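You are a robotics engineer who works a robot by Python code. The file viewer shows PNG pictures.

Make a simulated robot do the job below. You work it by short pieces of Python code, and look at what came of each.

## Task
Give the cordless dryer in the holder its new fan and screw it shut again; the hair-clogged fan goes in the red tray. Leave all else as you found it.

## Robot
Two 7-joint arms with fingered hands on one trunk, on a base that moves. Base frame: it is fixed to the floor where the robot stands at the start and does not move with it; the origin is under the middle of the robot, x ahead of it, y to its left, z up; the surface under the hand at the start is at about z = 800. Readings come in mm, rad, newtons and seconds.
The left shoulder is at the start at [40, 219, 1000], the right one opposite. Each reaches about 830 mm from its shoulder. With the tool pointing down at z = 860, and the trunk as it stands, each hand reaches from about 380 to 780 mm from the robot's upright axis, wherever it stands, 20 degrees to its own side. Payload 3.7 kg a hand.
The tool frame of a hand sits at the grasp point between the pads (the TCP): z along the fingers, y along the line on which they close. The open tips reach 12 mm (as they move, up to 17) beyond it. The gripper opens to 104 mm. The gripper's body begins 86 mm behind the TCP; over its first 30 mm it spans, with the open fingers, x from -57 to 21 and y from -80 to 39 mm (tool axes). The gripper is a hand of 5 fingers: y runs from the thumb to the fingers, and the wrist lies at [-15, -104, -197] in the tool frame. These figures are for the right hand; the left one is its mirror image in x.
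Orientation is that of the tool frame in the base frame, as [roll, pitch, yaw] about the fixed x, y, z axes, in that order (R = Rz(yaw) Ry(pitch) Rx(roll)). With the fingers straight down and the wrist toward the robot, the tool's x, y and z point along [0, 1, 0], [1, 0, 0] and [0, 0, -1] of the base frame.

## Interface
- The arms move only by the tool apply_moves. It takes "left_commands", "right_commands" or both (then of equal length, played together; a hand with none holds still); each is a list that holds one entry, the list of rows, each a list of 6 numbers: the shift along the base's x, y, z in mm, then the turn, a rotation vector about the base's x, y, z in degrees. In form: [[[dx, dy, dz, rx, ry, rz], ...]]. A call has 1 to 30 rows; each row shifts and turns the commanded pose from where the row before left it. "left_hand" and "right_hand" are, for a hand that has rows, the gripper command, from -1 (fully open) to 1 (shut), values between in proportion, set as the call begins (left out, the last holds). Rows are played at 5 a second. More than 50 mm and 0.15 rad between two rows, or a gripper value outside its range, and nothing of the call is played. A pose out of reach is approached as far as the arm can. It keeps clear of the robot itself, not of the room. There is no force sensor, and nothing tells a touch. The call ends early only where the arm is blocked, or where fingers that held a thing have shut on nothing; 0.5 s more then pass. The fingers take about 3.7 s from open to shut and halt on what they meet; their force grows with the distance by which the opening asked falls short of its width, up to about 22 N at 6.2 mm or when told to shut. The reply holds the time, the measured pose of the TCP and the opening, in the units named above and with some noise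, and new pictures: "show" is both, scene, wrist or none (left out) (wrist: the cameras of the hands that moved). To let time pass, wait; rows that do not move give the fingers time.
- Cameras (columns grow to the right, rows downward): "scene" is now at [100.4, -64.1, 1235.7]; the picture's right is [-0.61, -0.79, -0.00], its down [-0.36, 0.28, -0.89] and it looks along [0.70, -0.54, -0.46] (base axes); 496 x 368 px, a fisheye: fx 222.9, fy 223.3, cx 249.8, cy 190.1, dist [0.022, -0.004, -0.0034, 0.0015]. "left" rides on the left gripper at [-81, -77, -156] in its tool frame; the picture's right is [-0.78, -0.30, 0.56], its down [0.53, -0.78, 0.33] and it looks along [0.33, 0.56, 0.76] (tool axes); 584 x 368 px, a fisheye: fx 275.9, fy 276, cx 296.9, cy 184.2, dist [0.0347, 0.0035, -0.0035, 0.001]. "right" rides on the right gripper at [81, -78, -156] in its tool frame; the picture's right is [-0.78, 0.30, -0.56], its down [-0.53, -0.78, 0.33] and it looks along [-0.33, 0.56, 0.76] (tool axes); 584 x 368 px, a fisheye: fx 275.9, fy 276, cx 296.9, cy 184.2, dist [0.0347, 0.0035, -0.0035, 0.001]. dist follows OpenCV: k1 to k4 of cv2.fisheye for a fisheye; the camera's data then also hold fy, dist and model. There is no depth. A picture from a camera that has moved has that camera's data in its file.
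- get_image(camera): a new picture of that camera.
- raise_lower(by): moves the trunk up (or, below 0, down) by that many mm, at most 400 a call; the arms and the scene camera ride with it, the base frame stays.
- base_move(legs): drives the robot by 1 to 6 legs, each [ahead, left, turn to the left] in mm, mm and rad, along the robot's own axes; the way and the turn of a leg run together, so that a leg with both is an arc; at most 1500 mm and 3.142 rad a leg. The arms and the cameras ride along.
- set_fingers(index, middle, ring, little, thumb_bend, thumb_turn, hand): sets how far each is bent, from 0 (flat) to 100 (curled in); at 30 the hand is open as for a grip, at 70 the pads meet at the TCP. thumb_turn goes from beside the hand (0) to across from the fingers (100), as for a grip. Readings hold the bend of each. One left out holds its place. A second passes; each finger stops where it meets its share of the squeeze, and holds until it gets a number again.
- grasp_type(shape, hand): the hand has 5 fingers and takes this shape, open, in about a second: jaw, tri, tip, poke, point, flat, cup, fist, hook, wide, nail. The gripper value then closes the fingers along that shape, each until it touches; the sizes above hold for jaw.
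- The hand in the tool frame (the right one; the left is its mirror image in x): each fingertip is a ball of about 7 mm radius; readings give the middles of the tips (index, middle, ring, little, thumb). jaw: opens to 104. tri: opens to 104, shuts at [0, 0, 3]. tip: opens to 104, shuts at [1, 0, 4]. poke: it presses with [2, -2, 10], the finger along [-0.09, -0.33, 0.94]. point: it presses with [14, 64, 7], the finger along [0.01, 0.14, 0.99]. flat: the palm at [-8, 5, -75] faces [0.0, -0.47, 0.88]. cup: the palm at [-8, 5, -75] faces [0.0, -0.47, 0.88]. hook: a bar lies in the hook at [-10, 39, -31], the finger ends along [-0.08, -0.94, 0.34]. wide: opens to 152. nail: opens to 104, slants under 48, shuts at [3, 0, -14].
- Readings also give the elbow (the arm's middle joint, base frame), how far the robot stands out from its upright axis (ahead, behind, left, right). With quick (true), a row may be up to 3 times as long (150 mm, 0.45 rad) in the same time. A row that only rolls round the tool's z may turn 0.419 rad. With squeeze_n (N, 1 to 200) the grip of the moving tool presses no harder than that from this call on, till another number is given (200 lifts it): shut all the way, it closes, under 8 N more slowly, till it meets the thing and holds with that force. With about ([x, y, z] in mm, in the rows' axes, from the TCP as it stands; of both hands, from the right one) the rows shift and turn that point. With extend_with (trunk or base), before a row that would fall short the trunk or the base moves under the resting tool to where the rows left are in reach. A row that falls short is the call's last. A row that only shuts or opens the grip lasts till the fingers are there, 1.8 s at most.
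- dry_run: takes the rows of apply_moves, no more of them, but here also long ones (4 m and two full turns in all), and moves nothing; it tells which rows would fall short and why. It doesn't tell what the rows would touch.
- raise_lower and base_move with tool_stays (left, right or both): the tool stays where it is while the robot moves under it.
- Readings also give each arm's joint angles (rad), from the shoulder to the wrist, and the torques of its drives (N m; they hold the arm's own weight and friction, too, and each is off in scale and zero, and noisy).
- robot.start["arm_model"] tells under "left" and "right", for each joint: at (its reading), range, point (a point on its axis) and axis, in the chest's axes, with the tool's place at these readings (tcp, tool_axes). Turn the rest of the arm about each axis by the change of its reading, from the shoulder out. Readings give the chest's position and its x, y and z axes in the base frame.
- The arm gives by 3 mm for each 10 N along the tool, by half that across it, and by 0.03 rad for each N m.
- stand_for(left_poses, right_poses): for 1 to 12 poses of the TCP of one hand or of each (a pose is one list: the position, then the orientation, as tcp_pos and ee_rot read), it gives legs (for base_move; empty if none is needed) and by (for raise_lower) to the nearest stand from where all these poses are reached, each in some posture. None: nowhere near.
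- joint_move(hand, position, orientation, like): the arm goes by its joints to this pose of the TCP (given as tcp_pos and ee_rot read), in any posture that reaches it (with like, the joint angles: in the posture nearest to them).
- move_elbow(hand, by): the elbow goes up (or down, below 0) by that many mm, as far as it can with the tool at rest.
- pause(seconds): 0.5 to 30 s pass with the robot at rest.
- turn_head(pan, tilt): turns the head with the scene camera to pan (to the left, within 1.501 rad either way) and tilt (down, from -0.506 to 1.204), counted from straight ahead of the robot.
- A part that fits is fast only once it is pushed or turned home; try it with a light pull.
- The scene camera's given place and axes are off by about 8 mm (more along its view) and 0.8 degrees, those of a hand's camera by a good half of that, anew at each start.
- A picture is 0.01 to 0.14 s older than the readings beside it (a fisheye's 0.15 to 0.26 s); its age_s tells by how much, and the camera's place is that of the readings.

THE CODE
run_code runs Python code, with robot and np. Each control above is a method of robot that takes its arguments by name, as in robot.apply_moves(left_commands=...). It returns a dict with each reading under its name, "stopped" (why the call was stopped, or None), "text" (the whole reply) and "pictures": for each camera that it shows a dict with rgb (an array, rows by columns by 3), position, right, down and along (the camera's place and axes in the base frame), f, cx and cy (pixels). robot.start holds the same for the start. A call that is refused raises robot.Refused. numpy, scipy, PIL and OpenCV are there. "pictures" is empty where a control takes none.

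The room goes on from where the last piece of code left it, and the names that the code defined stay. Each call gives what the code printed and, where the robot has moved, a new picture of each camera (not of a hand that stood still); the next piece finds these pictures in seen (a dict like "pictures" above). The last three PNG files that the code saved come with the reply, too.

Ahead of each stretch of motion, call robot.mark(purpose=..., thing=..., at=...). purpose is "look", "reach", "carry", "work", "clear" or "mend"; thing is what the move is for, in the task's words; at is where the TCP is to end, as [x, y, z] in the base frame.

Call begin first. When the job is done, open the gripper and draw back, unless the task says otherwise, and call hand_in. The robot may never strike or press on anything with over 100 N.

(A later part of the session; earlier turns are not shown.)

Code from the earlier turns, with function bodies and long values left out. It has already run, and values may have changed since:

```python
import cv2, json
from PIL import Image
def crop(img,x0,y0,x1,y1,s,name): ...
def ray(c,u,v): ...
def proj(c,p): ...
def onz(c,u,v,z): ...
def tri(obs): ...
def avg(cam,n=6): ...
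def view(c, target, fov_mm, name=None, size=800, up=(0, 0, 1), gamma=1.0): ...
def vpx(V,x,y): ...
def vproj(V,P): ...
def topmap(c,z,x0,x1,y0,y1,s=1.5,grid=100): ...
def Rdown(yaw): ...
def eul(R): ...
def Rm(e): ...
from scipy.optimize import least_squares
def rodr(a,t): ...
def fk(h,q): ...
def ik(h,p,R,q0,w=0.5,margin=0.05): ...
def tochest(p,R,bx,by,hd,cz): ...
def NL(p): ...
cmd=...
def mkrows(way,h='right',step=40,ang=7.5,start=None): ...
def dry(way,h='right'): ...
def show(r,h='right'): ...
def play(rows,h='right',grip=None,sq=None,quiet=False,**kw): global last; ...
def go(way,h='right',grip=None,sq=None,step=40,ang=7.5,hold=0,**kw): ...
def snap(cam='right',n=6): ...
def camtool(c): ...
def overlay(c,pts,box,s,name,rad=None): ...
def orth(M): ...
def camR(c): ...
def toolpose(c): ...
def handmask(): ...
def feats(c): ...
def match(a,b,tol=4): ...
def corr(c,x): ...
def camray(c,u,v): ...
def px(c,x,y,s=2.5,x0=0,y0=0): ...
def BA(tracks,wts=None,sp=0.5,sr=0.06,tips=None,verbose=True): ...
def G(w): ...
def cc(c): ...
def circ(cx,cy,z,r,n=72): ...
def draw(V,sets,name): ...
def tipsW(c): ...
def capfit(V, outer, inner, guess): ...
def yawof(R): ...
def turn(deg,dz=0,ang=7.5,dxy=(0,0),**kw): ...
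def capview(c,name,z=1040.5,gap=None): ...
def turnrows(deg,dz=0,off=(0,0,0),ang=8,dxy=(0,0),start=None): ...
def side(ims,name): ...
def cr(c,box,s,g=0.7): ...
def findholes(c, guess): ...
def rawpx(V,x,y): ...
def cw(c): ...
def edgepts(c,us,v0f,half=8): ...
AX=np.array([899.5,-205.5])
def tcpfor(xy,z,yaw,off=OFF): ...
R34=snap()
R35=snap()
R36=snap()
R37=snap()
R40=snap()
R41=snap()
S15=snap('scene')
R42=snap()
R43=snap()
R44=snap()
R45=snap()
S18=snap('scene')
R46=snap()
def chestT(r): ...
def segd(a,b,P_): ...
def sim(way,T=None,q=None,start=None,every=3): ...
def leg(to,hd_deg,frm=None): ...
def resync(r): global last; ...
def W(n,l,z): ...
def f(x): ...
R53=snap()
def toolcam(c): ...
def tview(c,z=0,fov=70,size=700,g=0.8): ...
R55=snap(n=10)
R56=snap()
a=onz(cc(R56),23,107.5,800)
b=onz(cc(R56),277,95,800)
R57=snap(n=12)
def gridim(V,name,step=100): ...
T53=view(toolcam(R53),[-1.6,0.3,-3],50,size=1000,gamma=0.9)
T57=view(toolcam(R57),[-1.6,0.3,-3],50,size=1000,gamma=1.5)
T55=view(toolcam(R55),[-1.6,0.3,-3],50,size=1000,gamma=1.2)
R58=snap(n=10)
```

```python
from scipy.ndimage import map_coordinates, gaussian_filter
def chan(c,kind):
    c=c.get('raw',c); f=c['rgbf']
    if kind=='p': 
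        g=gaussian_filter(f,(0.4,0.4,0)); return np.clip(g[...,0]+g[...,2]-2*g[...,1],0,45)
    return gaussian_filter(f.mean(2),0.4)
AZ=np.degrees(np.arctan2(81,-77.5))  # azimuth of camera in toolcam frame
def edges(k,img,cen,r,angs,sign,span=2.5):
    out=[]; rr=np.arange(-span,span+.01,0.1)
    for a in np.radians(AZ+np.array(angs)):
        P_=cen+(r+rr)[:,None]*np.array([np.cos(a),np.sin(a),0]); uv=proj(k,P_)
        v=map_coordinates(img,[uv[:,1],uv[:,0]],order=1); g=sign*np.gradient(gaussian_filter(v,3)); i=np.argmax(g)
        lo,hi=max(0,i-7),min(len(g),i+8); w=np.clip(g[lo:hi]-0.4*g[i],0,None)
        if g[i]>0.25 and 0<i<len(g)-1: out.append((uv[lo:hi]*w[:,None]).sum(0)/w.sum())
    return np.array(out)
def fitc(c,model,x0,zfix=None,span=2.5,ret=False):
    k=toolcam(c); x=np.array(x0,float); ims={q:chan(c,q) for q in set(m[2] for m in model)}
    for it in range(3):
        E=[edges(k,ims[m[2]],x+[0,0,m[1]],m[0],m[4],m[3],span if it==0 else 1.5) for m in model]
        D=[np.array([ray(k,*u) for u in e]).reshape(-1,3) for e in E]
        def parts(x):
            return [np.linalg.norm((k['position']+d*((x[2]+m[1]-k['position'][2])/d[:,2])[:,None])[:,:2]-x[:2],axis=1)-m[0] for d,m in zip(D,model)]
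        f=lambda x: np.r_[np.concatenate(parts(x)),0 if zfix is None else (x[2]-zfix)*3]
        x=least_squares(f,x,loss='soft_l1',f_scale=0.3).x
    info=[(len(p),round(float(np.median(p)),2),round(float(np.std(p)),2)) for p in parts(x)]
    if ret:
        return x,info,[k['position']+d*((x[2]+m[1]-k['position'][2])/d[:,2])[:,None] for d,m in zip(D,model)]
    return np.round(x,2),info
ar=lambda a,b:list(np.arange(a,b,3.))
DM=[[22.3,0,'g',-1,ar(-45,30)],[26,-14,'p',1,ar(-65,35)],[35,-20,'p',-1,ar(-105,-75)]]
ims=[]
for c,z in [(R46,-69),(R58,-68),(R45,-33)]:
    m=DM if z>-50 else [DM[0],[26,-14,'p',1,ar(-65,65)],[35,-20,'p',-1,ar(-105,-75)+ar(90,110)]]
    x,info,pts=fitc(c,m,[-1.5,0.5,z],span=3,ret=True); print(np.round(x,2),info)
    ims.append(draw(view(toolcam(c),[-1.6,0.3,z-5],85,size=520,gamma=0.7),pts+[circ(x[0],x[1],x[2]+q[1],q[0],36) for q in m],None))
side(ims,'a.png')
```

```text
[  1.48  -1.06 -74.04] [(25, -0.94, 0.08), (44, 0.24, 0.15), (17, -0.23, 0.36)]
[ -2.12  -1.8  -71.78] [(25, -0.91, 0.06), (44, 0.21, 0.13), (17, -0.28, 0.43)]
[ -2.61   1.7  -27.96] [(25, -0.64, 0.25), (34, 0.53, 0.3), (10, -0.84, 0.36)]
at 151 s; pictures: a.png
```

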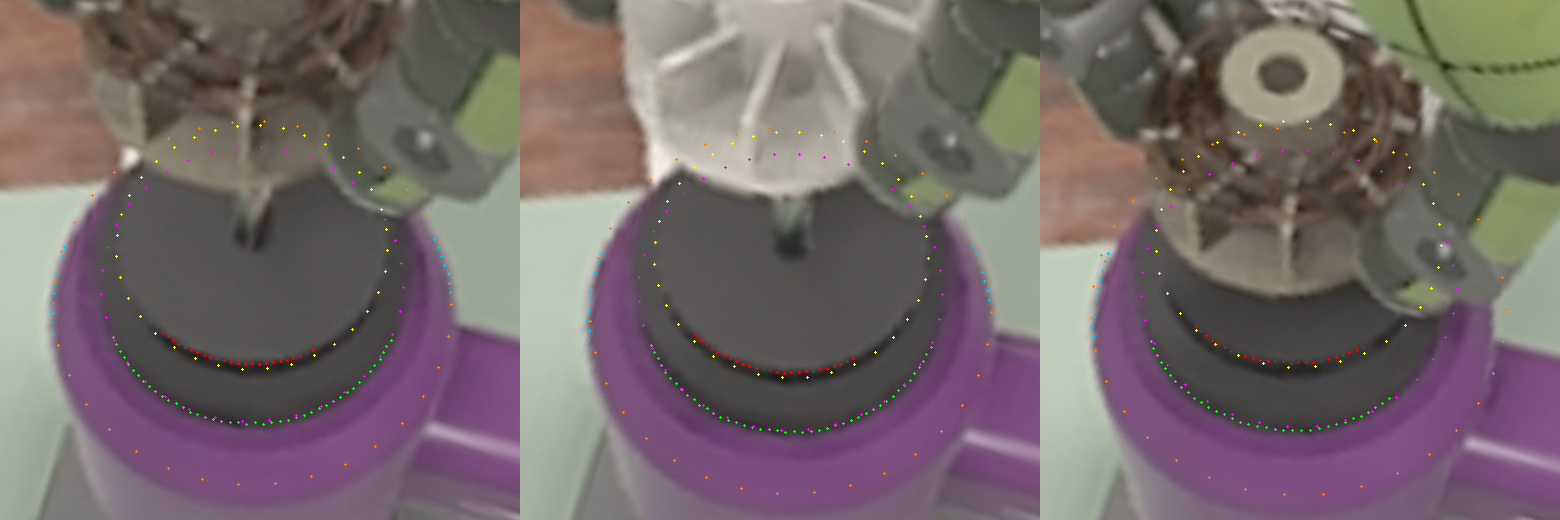

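```python
def zof(c): return (toolpose(c)[0][2]+c['last']['right_tcp_pos'][2])/2
ZB=zof(R42)-14.5; print('boss top',ZB,[round(zof(c),1) for c in [R41,R42,R43,R44,R45,R46,R58]])
DMa=[[21.3,0,'g',-1,ar(-45,25)],[25.7,-14,'p',1,ar(-65,30)],[34.3,-20,'p',-1,ar(-105,-75)]]
DMb=[[21.3,0,'g',-1,ar(-45,45)],[25.7,-14,'p',1,ar(-65,65)],[34.3,-20,'p',-1,ar(-105,-75)+ar(90,110)]]
for n,c,m in [('41',R41,DMb[1:]),('42',R42,DMa[1:]),('43',R43,DMa[1:]),('44',R44,DMa[1:]),('45',R45,DMa),('46',R46,DMb),('46a',R46,DMa),('58',R58,DMb),('58a',R58,DMa)]:
    z=ZB-zof(c); print(n,fitc(c,m,[-1.5,0.5,z],zfix=z,span=3),fitc(c,m,[-1.5,0.5,z],span=3)[0])
FM=[[3.1,24,'g',1,ar(-180,180)[::3]],[8,24,'g',-1,ar(-180,180)[::3]]]
FB=[[19,0,'g',-1,ar(-50,25)]]
for n,c in [('42',R42),('43',R43),('44',R44),('45',R45),('46',R46),('58',R58)]:
    print(n,fitc(c,FM,[-1,0.5,-14],zfix=-14,span=2),fitc(c,FM,[-1,0.5,-14],span=2)[0],fitc(c,FB,[-1,0.5,-14],zfix=-14,span=2))
```

```text
boss top 1002.6577933514677 [np.float64(1063.5), np.float64(1017.2), np.float64(1017.1), np.float64(1024.0), np.float64(1035.5), np.float64(1070.9), np.float64(1069.5)]
41 (array([ -1.02,   0.25, -60.9 ]), [(44, -0.06, 0.17), (13, -0.27, 0.42)]) [  0.2   -0.62 -65.16]
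42 (array([ -1.3 ,   0.92, -14.5 ]), [(32, -0.01, 0.09), (10, 0.08, 0.34)]) [ -1.18   0.83 -14.82]
43 (array([ -1.07,   1.67, -14.41]), [(32, -0.02, 0.11), (10, -0.19, 0.33)]) [ -0.31   1.18 -16.34]
44 (array([ -0.8 ,   1.91, -21.36]), [(32, 0.01, 0.1), (10, -0.22, 0.38)]) [  0.22   1.24 -24.08]
45 (array([ -1.03,   1.2 , -32.82]), [(24, -0.43, 0.15), (32, 0.27, 0.13), (10, -0.09, 0.37)]) [ -2.53   2.26 -28.69]
46 (array([ -0.17,   0.62, -68.31]), [(30, -0.27, 0.11), (44, 0.16, 0.18), (17, -0.35, 0.36)]) [  0.21   0.29 -69.76]
46a (array([ -0.36,   0.55, -68.26]), [(24, -0.33, 0.11), (32, 0.19, 0.14), (10, -0.06, 0.32)]) [ -1.51   1.32 -64.72]
58 (array([ -3.48,  -0.27, -66.9 ]), [(30, -0.28, 0.11), (44, 0.17, 0.16), (17, -0.33, 0.42)]) [ -3.26  -0.48 -67.75]
58a (array([ -3.57,  -0.34, -66.86]), [(24, -0.3, 0.1), (32, 0.18, 0.15), (10, 0.05, 0.34)]) [ -4.75   0.51 -63.04]
42 (array([ -0.77,   0.11, -13.98]), [(40, 0.15, 0.12), (40, 0.04, 0.2)]) [ -1.76   1.15 -12.07] (array([ -1.28,   1.2 , -14.  ]), [(25, 0.03, 0.18)])
43 (array([  0.66,   0.78, -13.95]), [(40, 0.14, 0.13), (40, 0.14, 0.11)]) [ -1.15   2.61 -10.57] (array([ 1.00e-02,  1.85e+00, -1.40e+01]), [(25, 0.01, 0.12)])
44 (array([  1.01,   1.11, -13.95]), [(40, 0.2, 0.08), (40, 0.15, 0.13)]) [ -0.84   2.98 -10.5 ] (array([  0.08,   2.08, -14.  ]), [(25, 0.01, 0.1)])
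45 (array([  0.87,   1.12, -13.95]), [(40, 0.19, 0.06), (40, 0.14, 0.11)]) [ -1.07   3.08 -10.33] (array([  0.06,   2.18, -14.  ]), [(25, 0.02, 0.12)])
46 (array([  0.88,   1.13, -13.95]), [(40, 0.19, 0.06), (40, 0.18, 0.12)]) [ -1.12   3.15 -10.21] (array([  0.44,   2.49, -14.  ]), [(25, -0.06, 0.45)])
58 (array([ -1.23,   0.08, -14.02]), [(40, 0.04, 0.08), (40, -0.18, 0.21)]) [ -0.18  -1.03 -16.03] (array([ -1.7 ,   0.73, -14.  ]), [(23, -0.01, 0.27)])
at 151 s; pictures: none, as the robot has not moved
```

```python
def t2w(d):  # toolcam-frame shift -> base
    return rodr([0,0,1],np.radians(yawof(cmd['right'][1])))@np.array(d,float)
r=go([(cmd['right'][0]+t2w([-2.1,-0.6,-12]),None,12),(cmd['right'][0]+t2w([-2.1,-0.6,-28]),None,8)])
def report(c):
    z=ZB-zof(c); a=fitc(c,DMa,[-1.7,0.6,z],zfix=z,span=3); b=fitc(c,FM,[-1.2,0.1,-14],zfix=-14,span=2); d=fitc(c,FB,[-1.7,0.7,-14],zfix=-14,span=2)
    print('dryer',a,'free z',fitc(c,DMa,[-1.7,0.6,z],span=3)[0],'\nhub',b,'\ndisc',d)
R59=snap(n=10); S23=snap('scene'); report(R59)
side([view(toolcam(c),[-1.6,0.3,-25],100,size=750,gamma=0.7)['im'] for c in [R45,R59]],'a.png')
side([view(s,[890,-210,1010],160,size=500)['im'] for s in [S18,S23]],'b.png')
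```

```text
t 152.3 stop None p [897.6, -205.2, 1042.7] dp [1.4 1.7 0.2] yaw 19.7 dR [ 0.21 -0.08 -0.28] w 30.2
   q [1.164, 2.04, -1.283, 1.438, 1.81, -0.869, -0.086] tau [0.1, 7.11, 7.45, -0.21, -0.17, 0.64, 0.0] elb [511.5, -316.0, 1253.5] cz 1198.4
   bend [60.0, 59.0, 100.0, 100.0, 57.0, 100.0] tips [[8.7, 19.7, 3.7], [-9.3, 21.3, 5.1], [-26.3, -5.1, -64.4], [-36.8, -4.7, -69.6], [1.1, -24.4, 3.0]]
dryer (array([ -0.22,   0.3 , -40.45]), [(24, -0.46, 0.11), (32, 0.27, 0.16), (10, -0.02, 0.37)]) free z [ -1.96   1.49 -35.67] 
hub (array([ -1.26,   0.1 , -14.02]), [(40, 0.03, 0.08), (40, -0.15, 0.21)]) 
disc (array([ -1.65,   0.92, -14.  ]), [(25, 0.03, 0.13)])
at 152 s; pictures: scene, right, a.png, b.png
```

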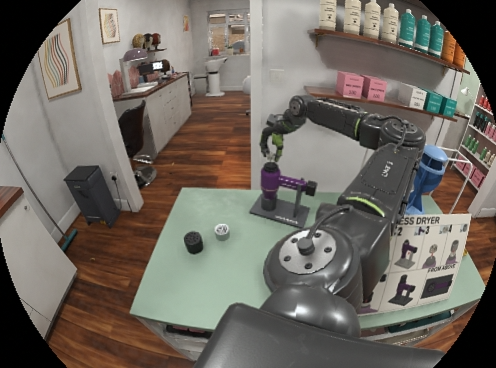

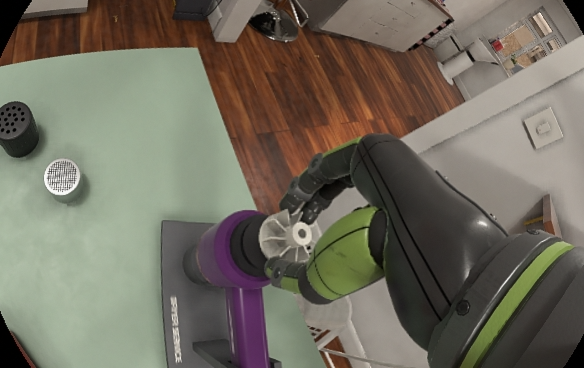

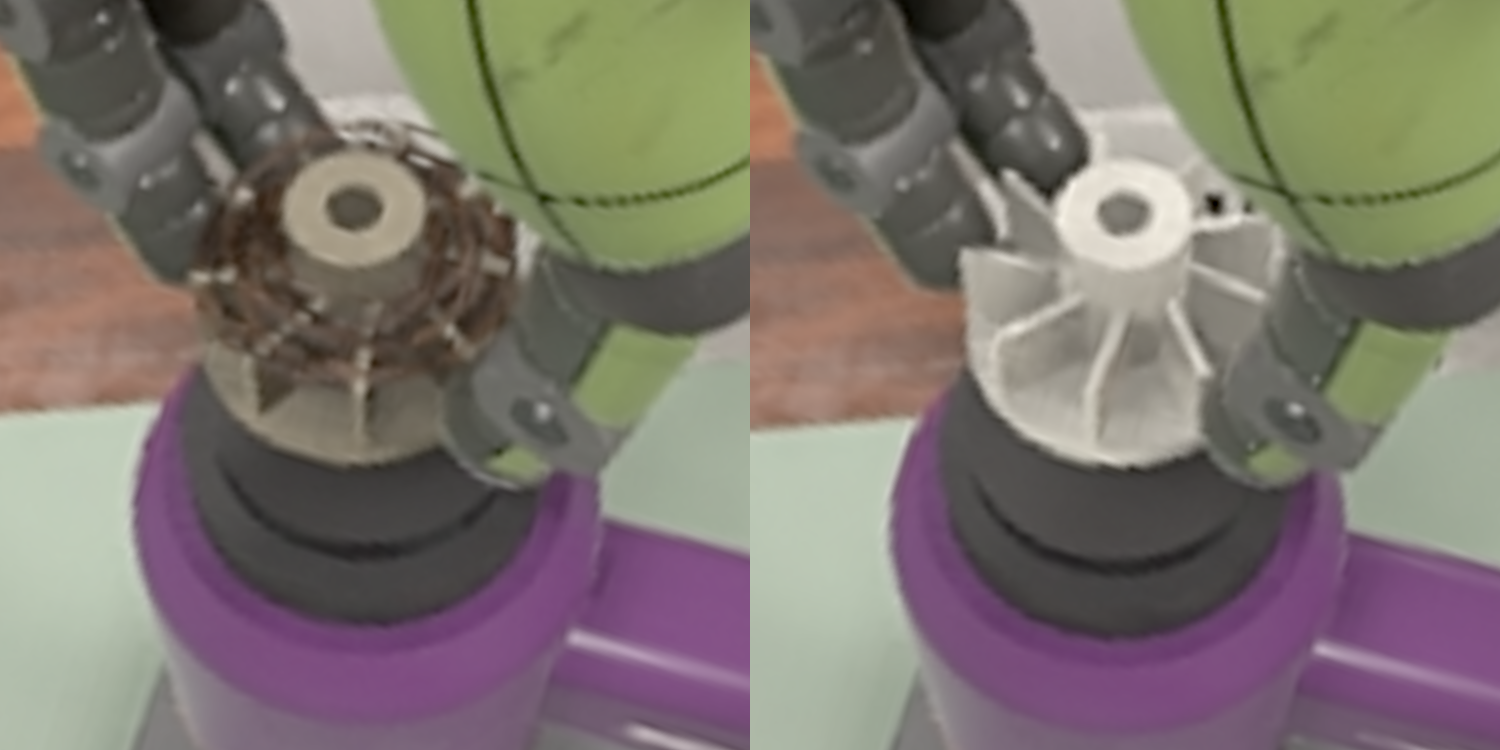

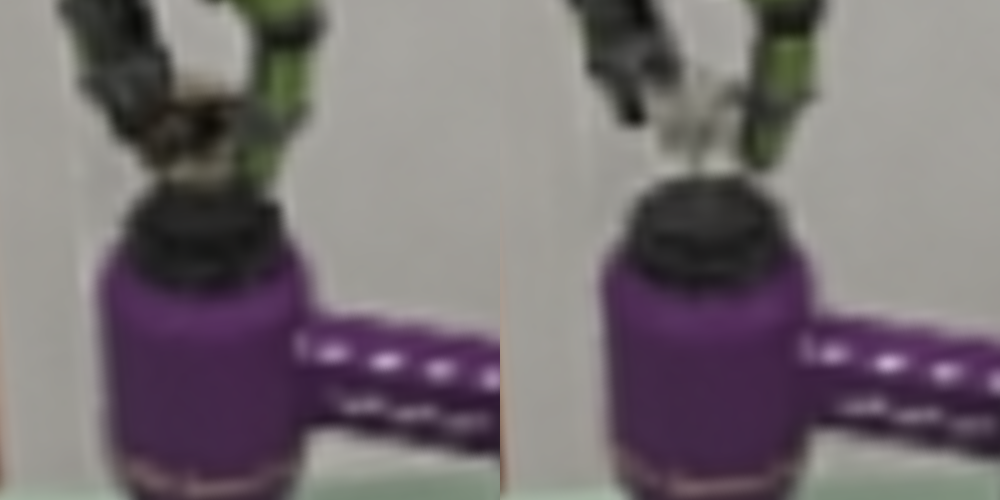

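```python
r=go([(cmd['right'][0]+t2w([1.3,-0.3,-4.5]),None,2.5)])
R60=snap(n=10); report(R60)
```

```text
t 152.9 stop None p [898.9, -206.3, 1037.3] dp [ 1.3  0.4 -0.7] yaw 19.7 dR [ 0.21 -0.08 -0.28] w 30.2
   q [1.164, 2.035, -1.292, 1.436, 1.81, -0.86, -0.087] tau [0.64, 6.49, 7.18, -0.9, -0.14, 0.81, -0.03] elb [514.1, -314.4, 1255.0] cz 1198.4
   bend [60.0, 59.0, 100.0, 100.0, 57.0, 100.0] tips [[8.7, 19.7, 3.7], [-9.3, 21.3, 5.1], [-26.3, -5.1, -64.4], [-36.8, -4.7, -69.6], [1.1, -24.4, 3.0]]
dryer (array([ -1.94,   0.65, -35.38]), [(24, -0.36, 0.18), (32, 0.24, 0.14), (10, -0.17, 0.38)]) free z [ -2.84   1.29 -32.85] 
hub (array([ -1.59,   0.28, -14.  ]), [(40, 0.04, 0.08), (40, -0.07, 0.25)]) 
disc (array([ -1.79,   1.1 , -14.  ]), [(25, -0.02, 0.12)])
at 153 s; pictures: scene, right
```

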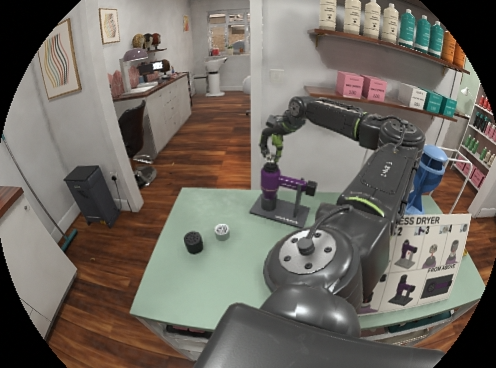

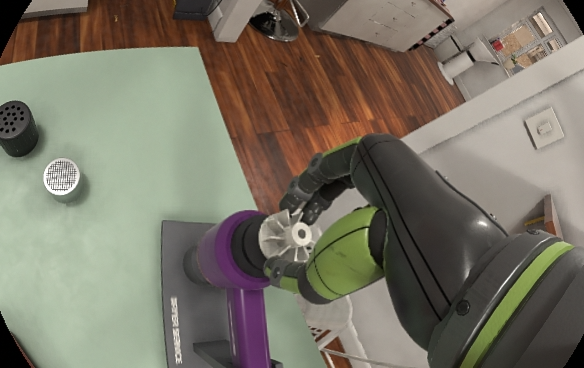

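```python
robot.mark(purpose='work',thing='new fan (push onto the shaft)',at=[898,-206.5,1016])
r=play([[0,0,-2,0,0,0]]*3)
R61=snap(n=10); report(R61)
side([view(toolcam(c),[-1.6,0.3,-15],90,size=750,gamma=0.8)['im'] for c in [R60,R61]],'a.png')
```

```text
t 154.4 stop None p [899.1, -206.8, 1031.9] dp [ 1.5 -0.1 -0.1] yaw 19.8 dR [ 0.04  0.05 -0.22] w 30.0
   q [1.169, 2.032, -1.314, 1.431, 1.817, -0.845, -0.096] tau [0.95, 7.34, 7.14, -1.97, -0.39, 0.88, -0.11] elb [513.5, -315.1, 1249.3] cz 1198.4
   bend [60.0, 59.0, 100.0, 100.0, 57.0, 100.0] tips [[8.7, 19.7, 3.7], [-9.3, 21.3, 5.1], [-26.3, -5.1, -64.4], [-36.8, -4.7, -69.6], [1.1, -24.4, 3.0]]
dryer (array([ -0.4 ,  -0.19, -30.14]), [(24, -0.55, 0.12), (32, 0.28, 0.12), (10, -0.15, 0.46)]) free z [ -2.27   1.16 -24.93] 
hub (array([ -1.46,  -0.06, -14.02]), [(40, 0.0, 0.07), (40, -0.2, 0.3)]) 
disc (array([ -1.71,   1.08, -14.  ]), [(25, -0.0, 0.13)])
at 154 s; pictures: scene, right, a.png
```

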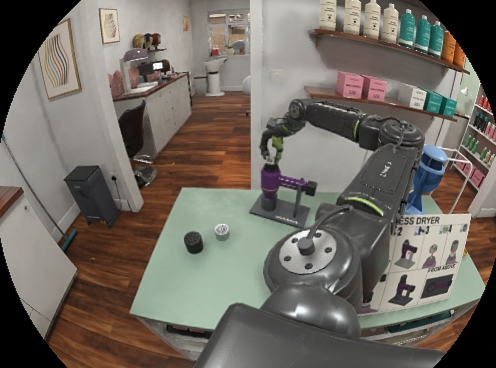

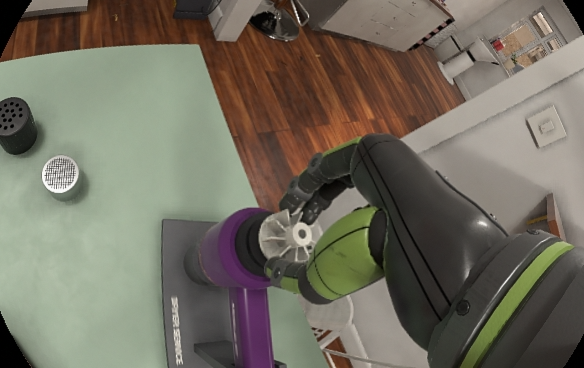

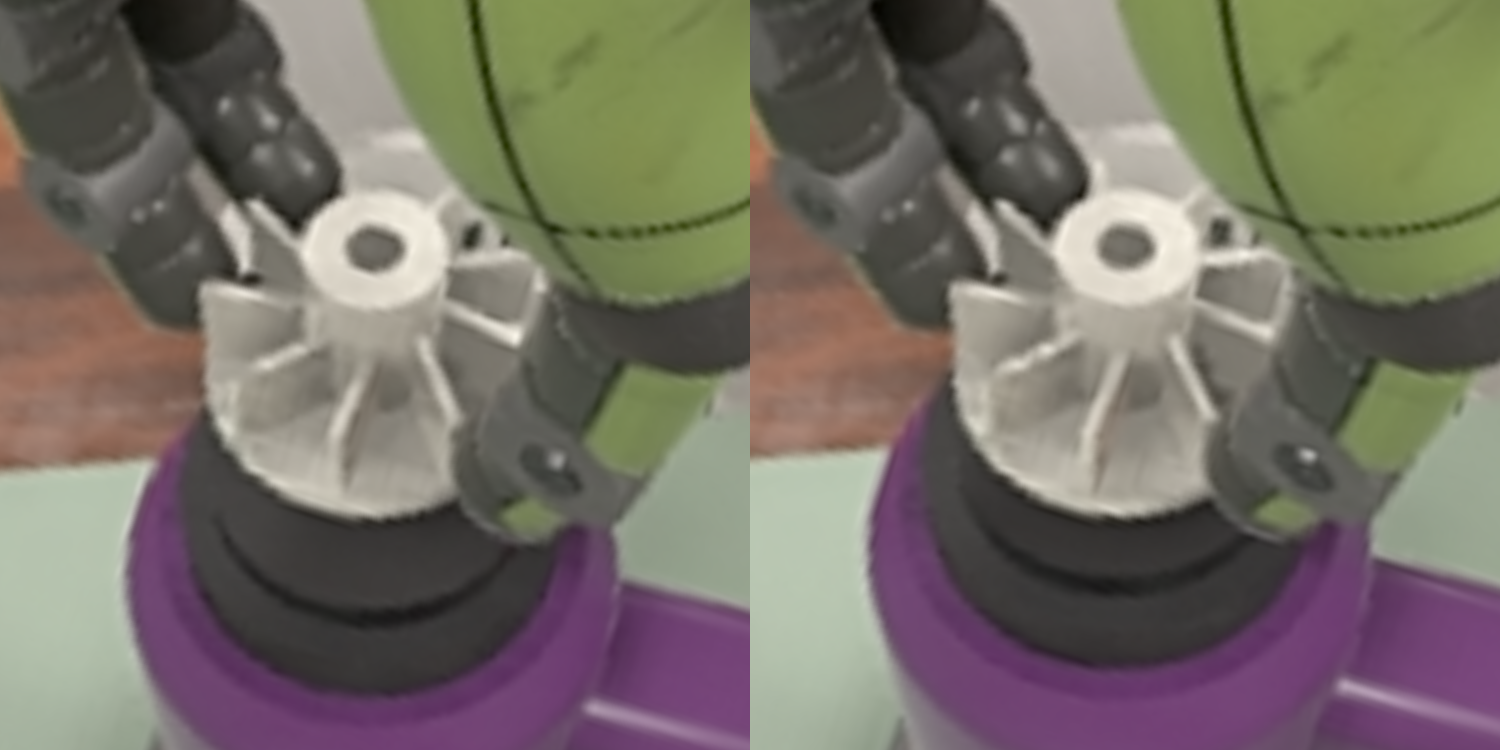

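```python
r=go([(cmd['right'][0]+t2w([0.3,-0.3,-12]),None,3)])
R62=snap(n=8); report(R62)
r=go([(cmd['right'][0]+[0,0,-5],None,1.7)])
R63=snap(n=8); S24=snap('scene'); report(R63)
side([view(toolcam(c),[-1.6,0.3,-10],85,size=520,gamma=0.8)['im'] for c in [R43,R62,R63]],'a.png')
```

```text
t 155.7 stop None p [900.1, -206.0, 1020.6] dp [2.2 0.9 0.6] yaw 20.2 dR [ 0.03 -0.09  0.18] w 29.8
   q [1.178, 2.025, -1.353, 1.428, 1.826, -0.813, -0.112] tau [-0.07, 6.68, 7.29, -0.62, -0.23, 0.94, 0.0] elb [517.0, -315.8, 1248.3] cz 1198.4
   bend [60.0, 59.0, 100.0, 100.0, 57.0, 100.0] tips [[8.7, 19.7, 3.7], [-9.3, 21.3, 5.1], [-26.3, -5.1, -64.4], [-36.8, -4.7, -69.6], [0.0, -25.9, 3.5]]
dryer (array([ -1.17,  -0.05, -18.59]), [(24, -0.67, 0.15), (32, 0.34, 0.14), (10, -0.08, 0.37)]) free z [ -3.82   1.74 -11.83] 
hub (array([ -1.69,  -0.02, -14.01]), [(40, 0.03, 0.08), (40, -0.11, 0.26)]) 
disc (array([ -1.81,   0.98, -14.  ]), [(25, 0.02, 0.12)])
t 156.6 stop None p [900.3, -206.2, 1019.3] dp [2.4 0.7 4.3] yaw 20.1 dR [ 0.22 -0.26  0.12] w 29.8
   q [1.18, 2.023, -1.363, 1.428, 1.829, -0.801, -0.115] tau [-0.89, 5.93, 3.99, -0.98, -0.34, 0.08, -0.11] elb [517.0, -315.8, 1248.3] cz 1198.7
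   bend [60.0, 59.0, 100.0, 100.0, 57.0, 100.0] tips [[8.8, 20.0, 3.2], [-9.3, 21.3, 5.1], [-26.3, -5.1, -64.4], [-36.8, -4.7, -69.6], [0.0, -25.9, 3.5]]
dryer (array([ -1.02,  -0.54, -17.49]), [(24, -0.85, 0.11), (32, 0.37, 0.12), (10, -0.07, 0.33)]) free z [-7.76  3.65 -0.01] 
hub (array([ -1.38,  -0.22, -14.01]), [(40, 0.02, 0.1), (40, -0.12, 0.27)]) 
disc (array([ -1.47,   0.66, -14.  ]), [(25, 0.02, 0.23)])
at 157 s; pictures: scene, right, a.png
```

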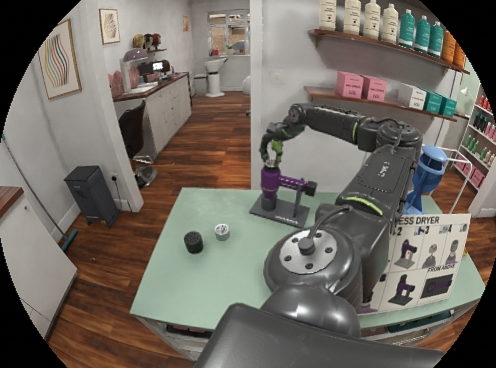

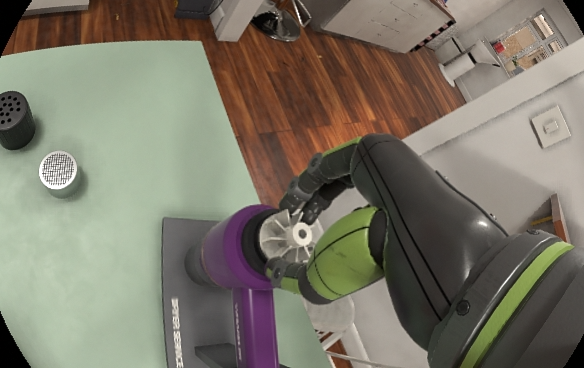

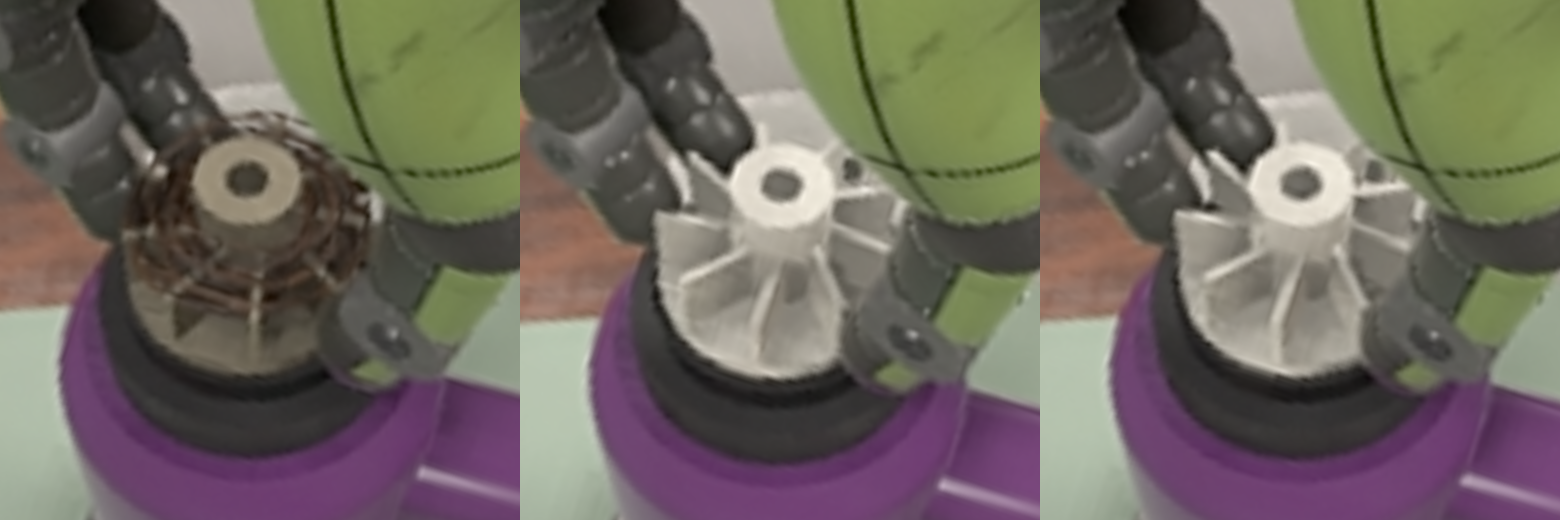

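```python
r=play([[0,0,-1.2,0,0,0]]*2); R64=snap(n=8)
robot.mark(purpose='clear',thing='new fan',at=[898,-206.5,1063])
r=play([[0,0,2,0,0,0]]*2,quiet=True)
r=play([[0.]*6],grip=G(66))
R65=snap(n=10); report(R65)
side([view(toolcam(c),[-1.6,0.3,-10],85,size=520,gamma=0.8)['im'] for c in [R42,R64,R65]],'a.png')
r=go([(np.r_[cmd['right'][0][:2],1063],None,20)])
R66=snap(n=10); S25=snap('scene',10)
side([view(toolcam(c),[-1.6,0.3,-55],80,size=750,gamma=0.8)['im'] for c in [R41,R66]],'b.png')
side([view(s,[890,-210,1010],130,size=600)['im'] for s in [S15,S25]],'c.png')
for n,c in [('42',R42),('65',R65),('41',R41),('66',R66)]:
    z=ZB-zof(c); d=fitc(c,DMa[1:],[-1.5,0.5,z],zfix=z,span=3)[0]; h=fitc(c,FM,[d[0],d[1]-.5,z],zfix=z+.5,span=2)[0]; b=fitc(c,FB,[d[0],d[1],z],zfix=z+.5,span=2)[0]
    print(n,d,'hub-dryer',h-d,'disc-dryer',b-d)
```

```text
t 157.2 stop None p [900.4, -206.4, 1018.8] dp [2.5 0.5 6.2] yaw 20.0 dR [ 0.26 -0.37  0.01] w 30.3
   q [1.182, 2.021, -1.367, 1.422, 1.833, -0.798, -0.117] tau [-1.41, 4.72, 2.64, -0.5, -0.5, -0.2, -0.25] elb [519.0, -313.5, 1249.8] cz 1199.5
   bend [60.0, 59.0, 100.0, 100.0, 57.0, 100.0] tips [[8.8, 20.0, 3.2], [-9.3, 21.3, 5.1], [-26.3, -5.1, -64.4], [-36.8, -4.7, -69.6], [0.0, -25.9, 3.5]]
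t 159.4 stop None p [900.6, -206.6, 1016.2] dp [ 2.7  0.3 -0.4] yaw 20.1 dR [ 0.03 -0.09  0.12] w 65.3
   q [1.178, 2.021, -1.363, 1.426, 1.827, -0.803, -0.113] tau [0.46, 6.81, 7.02, -0.51, -0.15, 0.69, 0.03] elb [521.0, -316.9, 1247.1] cz 1198.3
   bend [45.0, 44.0, 96.0, 96.0, 45.0, 99.0] tips [[8.0, 39.9, 4.2], [-9.0, 41.2, 3.3], [-24.7, -7.3, -57.5], [-37.0, -7.8, -61.8], [0.0, -42.3, 3.1]]
dryer (array([ -3.83,   2.36, -13.85]), [(24, -1.0, 0.21), (32, 0.36, 0.11), (10, -0.19, 0.28)]) free z [-8.5   5.4  -0.87] 
hub (array([ -2.61,   1.81, -13.97]), [(40, 0.09, 0.08), (40, 0.08, 0.21)]) 
disc (array([ -2.98,   2.99, -14.  ]), [(25, 0.05, 0.22)])
t 160.4 stop None p [899.7, -207.9, 1063.5] dp [ 1.8 -1.   0.5] yaw 20.1 dR [-0.08 -0.13  0.12] w 65.1
   q [1.154, 2.035, -1.211, 1.408, 1.815, -0.935, -0.106] tau [-0.04, 6.79, 6.91, -1.03, -0.16, 0.67, -0.01] elb [514.5, -314.3, 1255.0] cz 1198.3
   bend [45.0, 44.0, 95.0, 96.0, 45.0, 99.0] tips [[8.0, 39.9, 4.2], [-9.0, 41.2, 3.3], [-24.5, -6.7, -56.3], [-37.0, -7.8, -61.8], [0.0, -42.3, 3.1]]
42 [ -1.3    0.92 -14.5 ] hub-dryer [ 0.53 -0.81  0.52] disc-dryer [0.01 0.28 0.5 ]
65 [ -4.11   2.68 -13.91] hub-dryer [ 1.19 -0.55  0.54] disc-dryer [0.84 0.5  0.52]
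41 [ -1.21   0.18 -60.85] hub-dryer [ 0.17 -0.48  0.52] disc-dryer [-0.51  0.45  0.5 ]
66 [ -1.18   2.5  -60.28] hub-dryer [ 1.38 -1.07  0.53] disc-dryer [0.46 0.34 0.5 ]
at 160 s; pictures: scene, right, a.png, b.png, c.png
```

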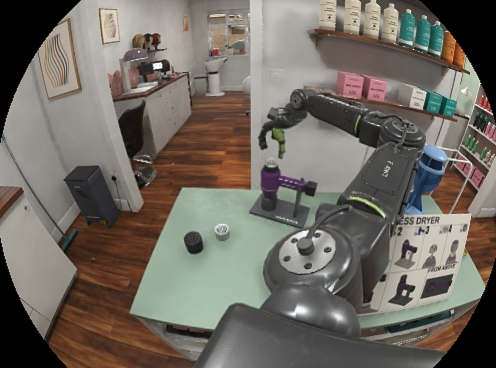

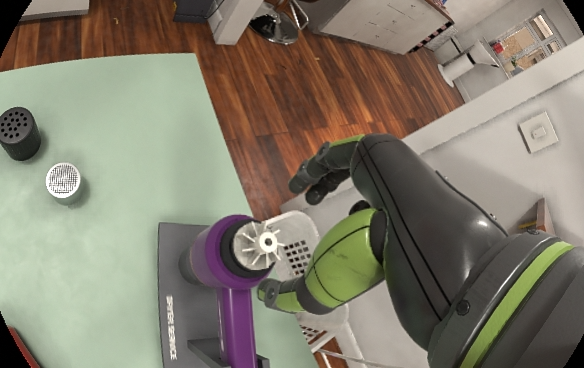

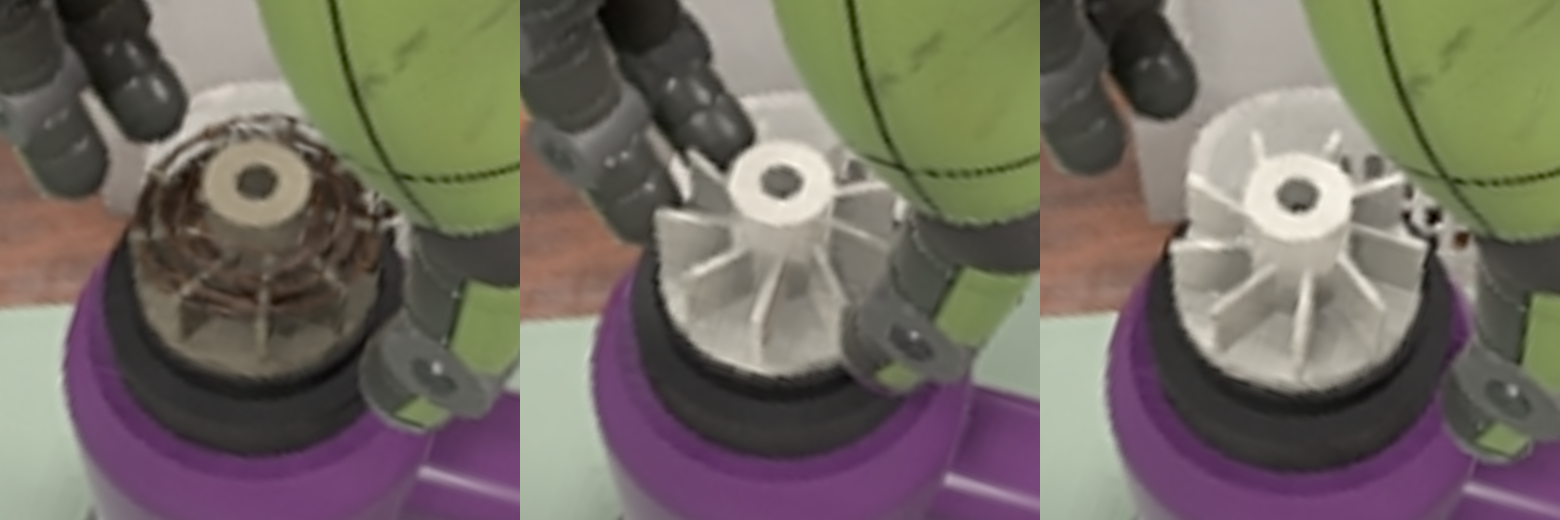

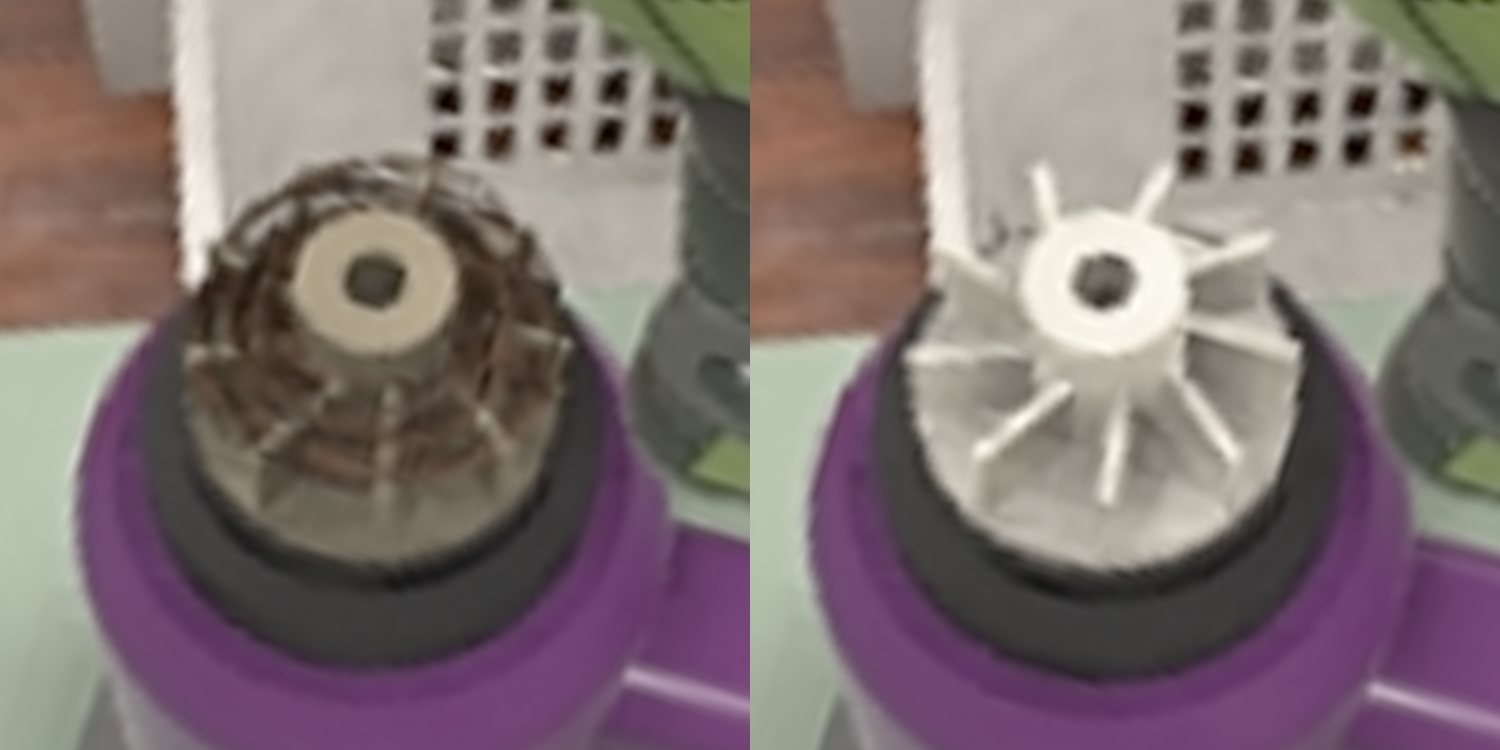

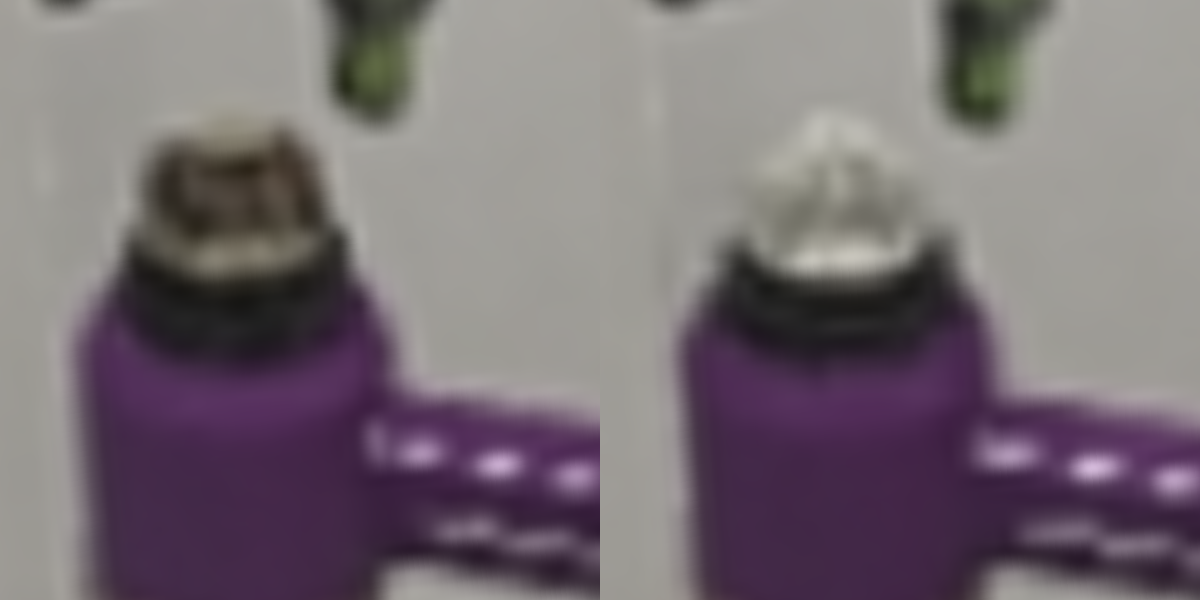

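```python
robot.mark(purpose='reach',thing='filter sleeve of the dryer',at=[811,6,821])
r=go([([862,-105,1060],None,30),([822,-15,985],None),([811,6,870],Rdown(20),35)])
R67=snap(n=8)
side([draw(view(toolcam(c),[-1.6,0.3,z-15],90,size=520,gamma=0.9),[circ(-1.6,0.3,z,24.5),circ(-1.6,0.3,z-37,24.5)],None) for c,z in [(R34,17),(R40,17),(R67,-33)]],'a.png')
```

```text
t 163.8 stop None p [815.9, 4.6, 868.6] dp [ 4.9 -1.4 -1.4] yaw 20.1 dR [ 0.03 -0.09  0.12] w 65.1
   q [0.857, 1.731, -1.405, 1.958, 0.716, -0.675, 1.283] tau [4.03, 8.86, 6.45, 0.71, -0.52, 0.26, -0.05] elb [593.6, -264.7, 1222.9] cz 1198.8
   bend [45.0, 44.0, 95.0, 96.0, 45.0, 99.0] tips [[8.0, 39.9, 4.2], [-9.0, 41.2, 3.3], [-24.5, -6.7, -56.3], [-37.0, -7.8, -61.8], [0.0, -42.3, 3.1]]
at 164 s; pictures: scene, right, a.png
```

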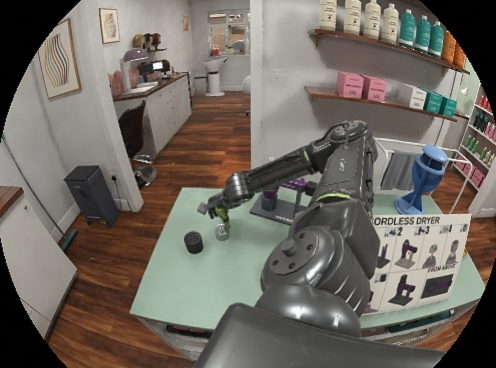

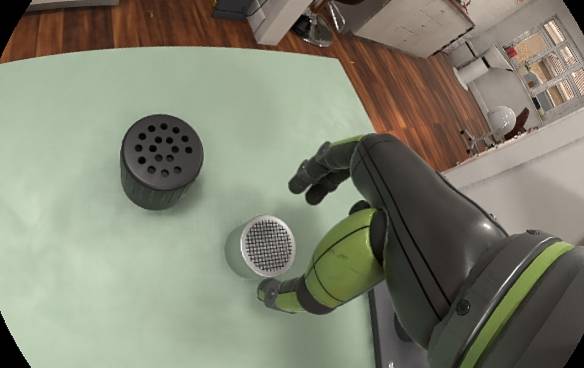

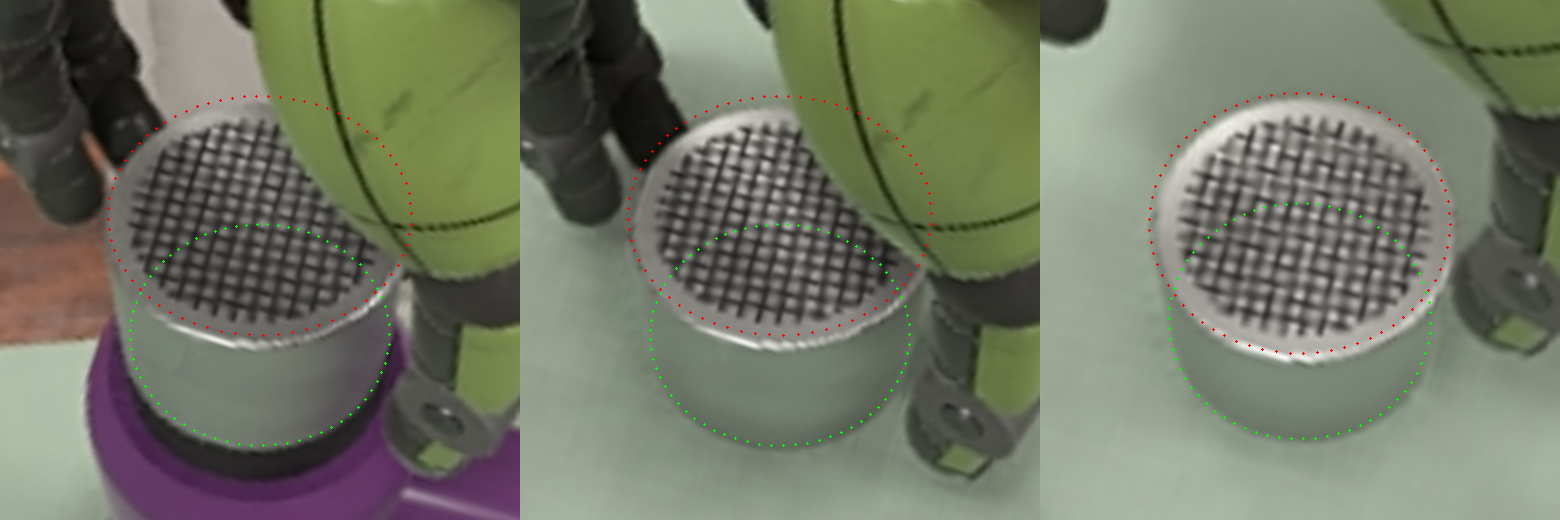

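```python
p=cmd['right'][0]+t2w([-0.6,0,0])
r=go([([p[0],p[1],840],None,15),([p[0],p[1],821],None,10)],quiet=True); R68=snap()
r=play([[0.]*6]*2,grip=1,sq=12); R69=snap()
robot.mark(purpose='carry',thing='filter sleeve of the dryer',at=[898,-206,1019])
pD=np.array([897.9,-206.9,0])+t2w([-1,1.7,0])
r=go([([p[0],p[1],836],None,8),([p[0],p[1],880],None,25),([820,-15,1000],None),([858,-105,1068],None),([pD[0],pD[1],1068],None,25)])
R70=snap(n=10); S26=snap('scene')
side([view(toolcam(c),[-1.6,0.3,-35],125,size=750,gamma=0.8)['im'] for c in [R37,R70]],'a.png')
side([draw(view(toolcam(c),[-1.6,0.3,0],90,size=520,gamma=0.9),[circ(-1.6,0.3,15,24.5),circ(-1.6,0.3,-20,24.5)],None) for c in [R36,R68,R70]],'b.png')
for n,c in [('34',R34),('35',R35),('36',R36),('37',R37),('70',R70)]:
    z=ZB-zof(c); print(n,fitc(c,DMa[1:],[-1.5,0.5,z],zfix=z,span=3))
```

```text
t 167.2 stop None p [813.7, 6.1, 820.5] dp [ 3.3  0.3 -0.5] yaw 20.2 dR [ 0.1  -0.12  0.18] w 42.0
   q [0.808, 1.641, -1.487, 1.88, 0.525, -0.616, 1.457] tau [5.2, 9.53, 5.38, 1.02, -0.55, 0.1, 0.02] elb [608.8, -245.8, 1203.0] cz 1198.8
   bend [54.0, 53.0, 100.0, 100.0, 54.0, 100.0] tips [[9.0, 27.1, 3.9], [-9.3, 29.2, 3.6], [-24.9, -6.9, -63.2], [-35.2, -7.5, -68.3], [0.5, -29.9, 2.5]]
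t 171.0 stop None p [899.8, -205.2, 1069.9] dp [3.4 0.4 1.9] yaw 20.2 dR [ 0.07 -0.01  0.18] w 42.0
   q [1.143, 2.037, -1.187, 1.414, 1.815, -0.951, -0.098] tau [-0.17, 7.75, 7.32, -0.48, -0.16, 0.8, 0.06] elb [514.7, -316.3, 1257.9] cz 1197.4
   bend [54.0, 53.0, 100.0, 100.0, 54.0, 100.0] tips [[9.0, 27.1, 3.9], [-9.3, 29.2, 3.6], [-25.4, -4.1, -64.9], [-36.9, -6.0, -70.1], [0.5, -29.9, 2.5]]
34 (array([ -1.74,   0.8 , -16.36]), [(32, -0.01, 0.13), (10, -0.06, 0.34)])
35 (array([ -1.23,   0.2 , -17.  ]), [(32, -0.04, 0.12), (10, 0.05, 0.36)])
36 (array([ -0.81,  -0.1 , -27.32]), [(32, -0.02, 0.07), (10, 0.15, 0.37)])
37 (array([  0.33,  -0.51, -67.1 ]), [(32, -0.04, 0.11), (10, 0.07, 0.36)])
70 (array([ -2.66,  -0.23, -66.89]), [(32, -0.04, 0.12), (10, 0.05, 0.3)])
at 171 s; pictures: scene, right, a.png, b.png
```

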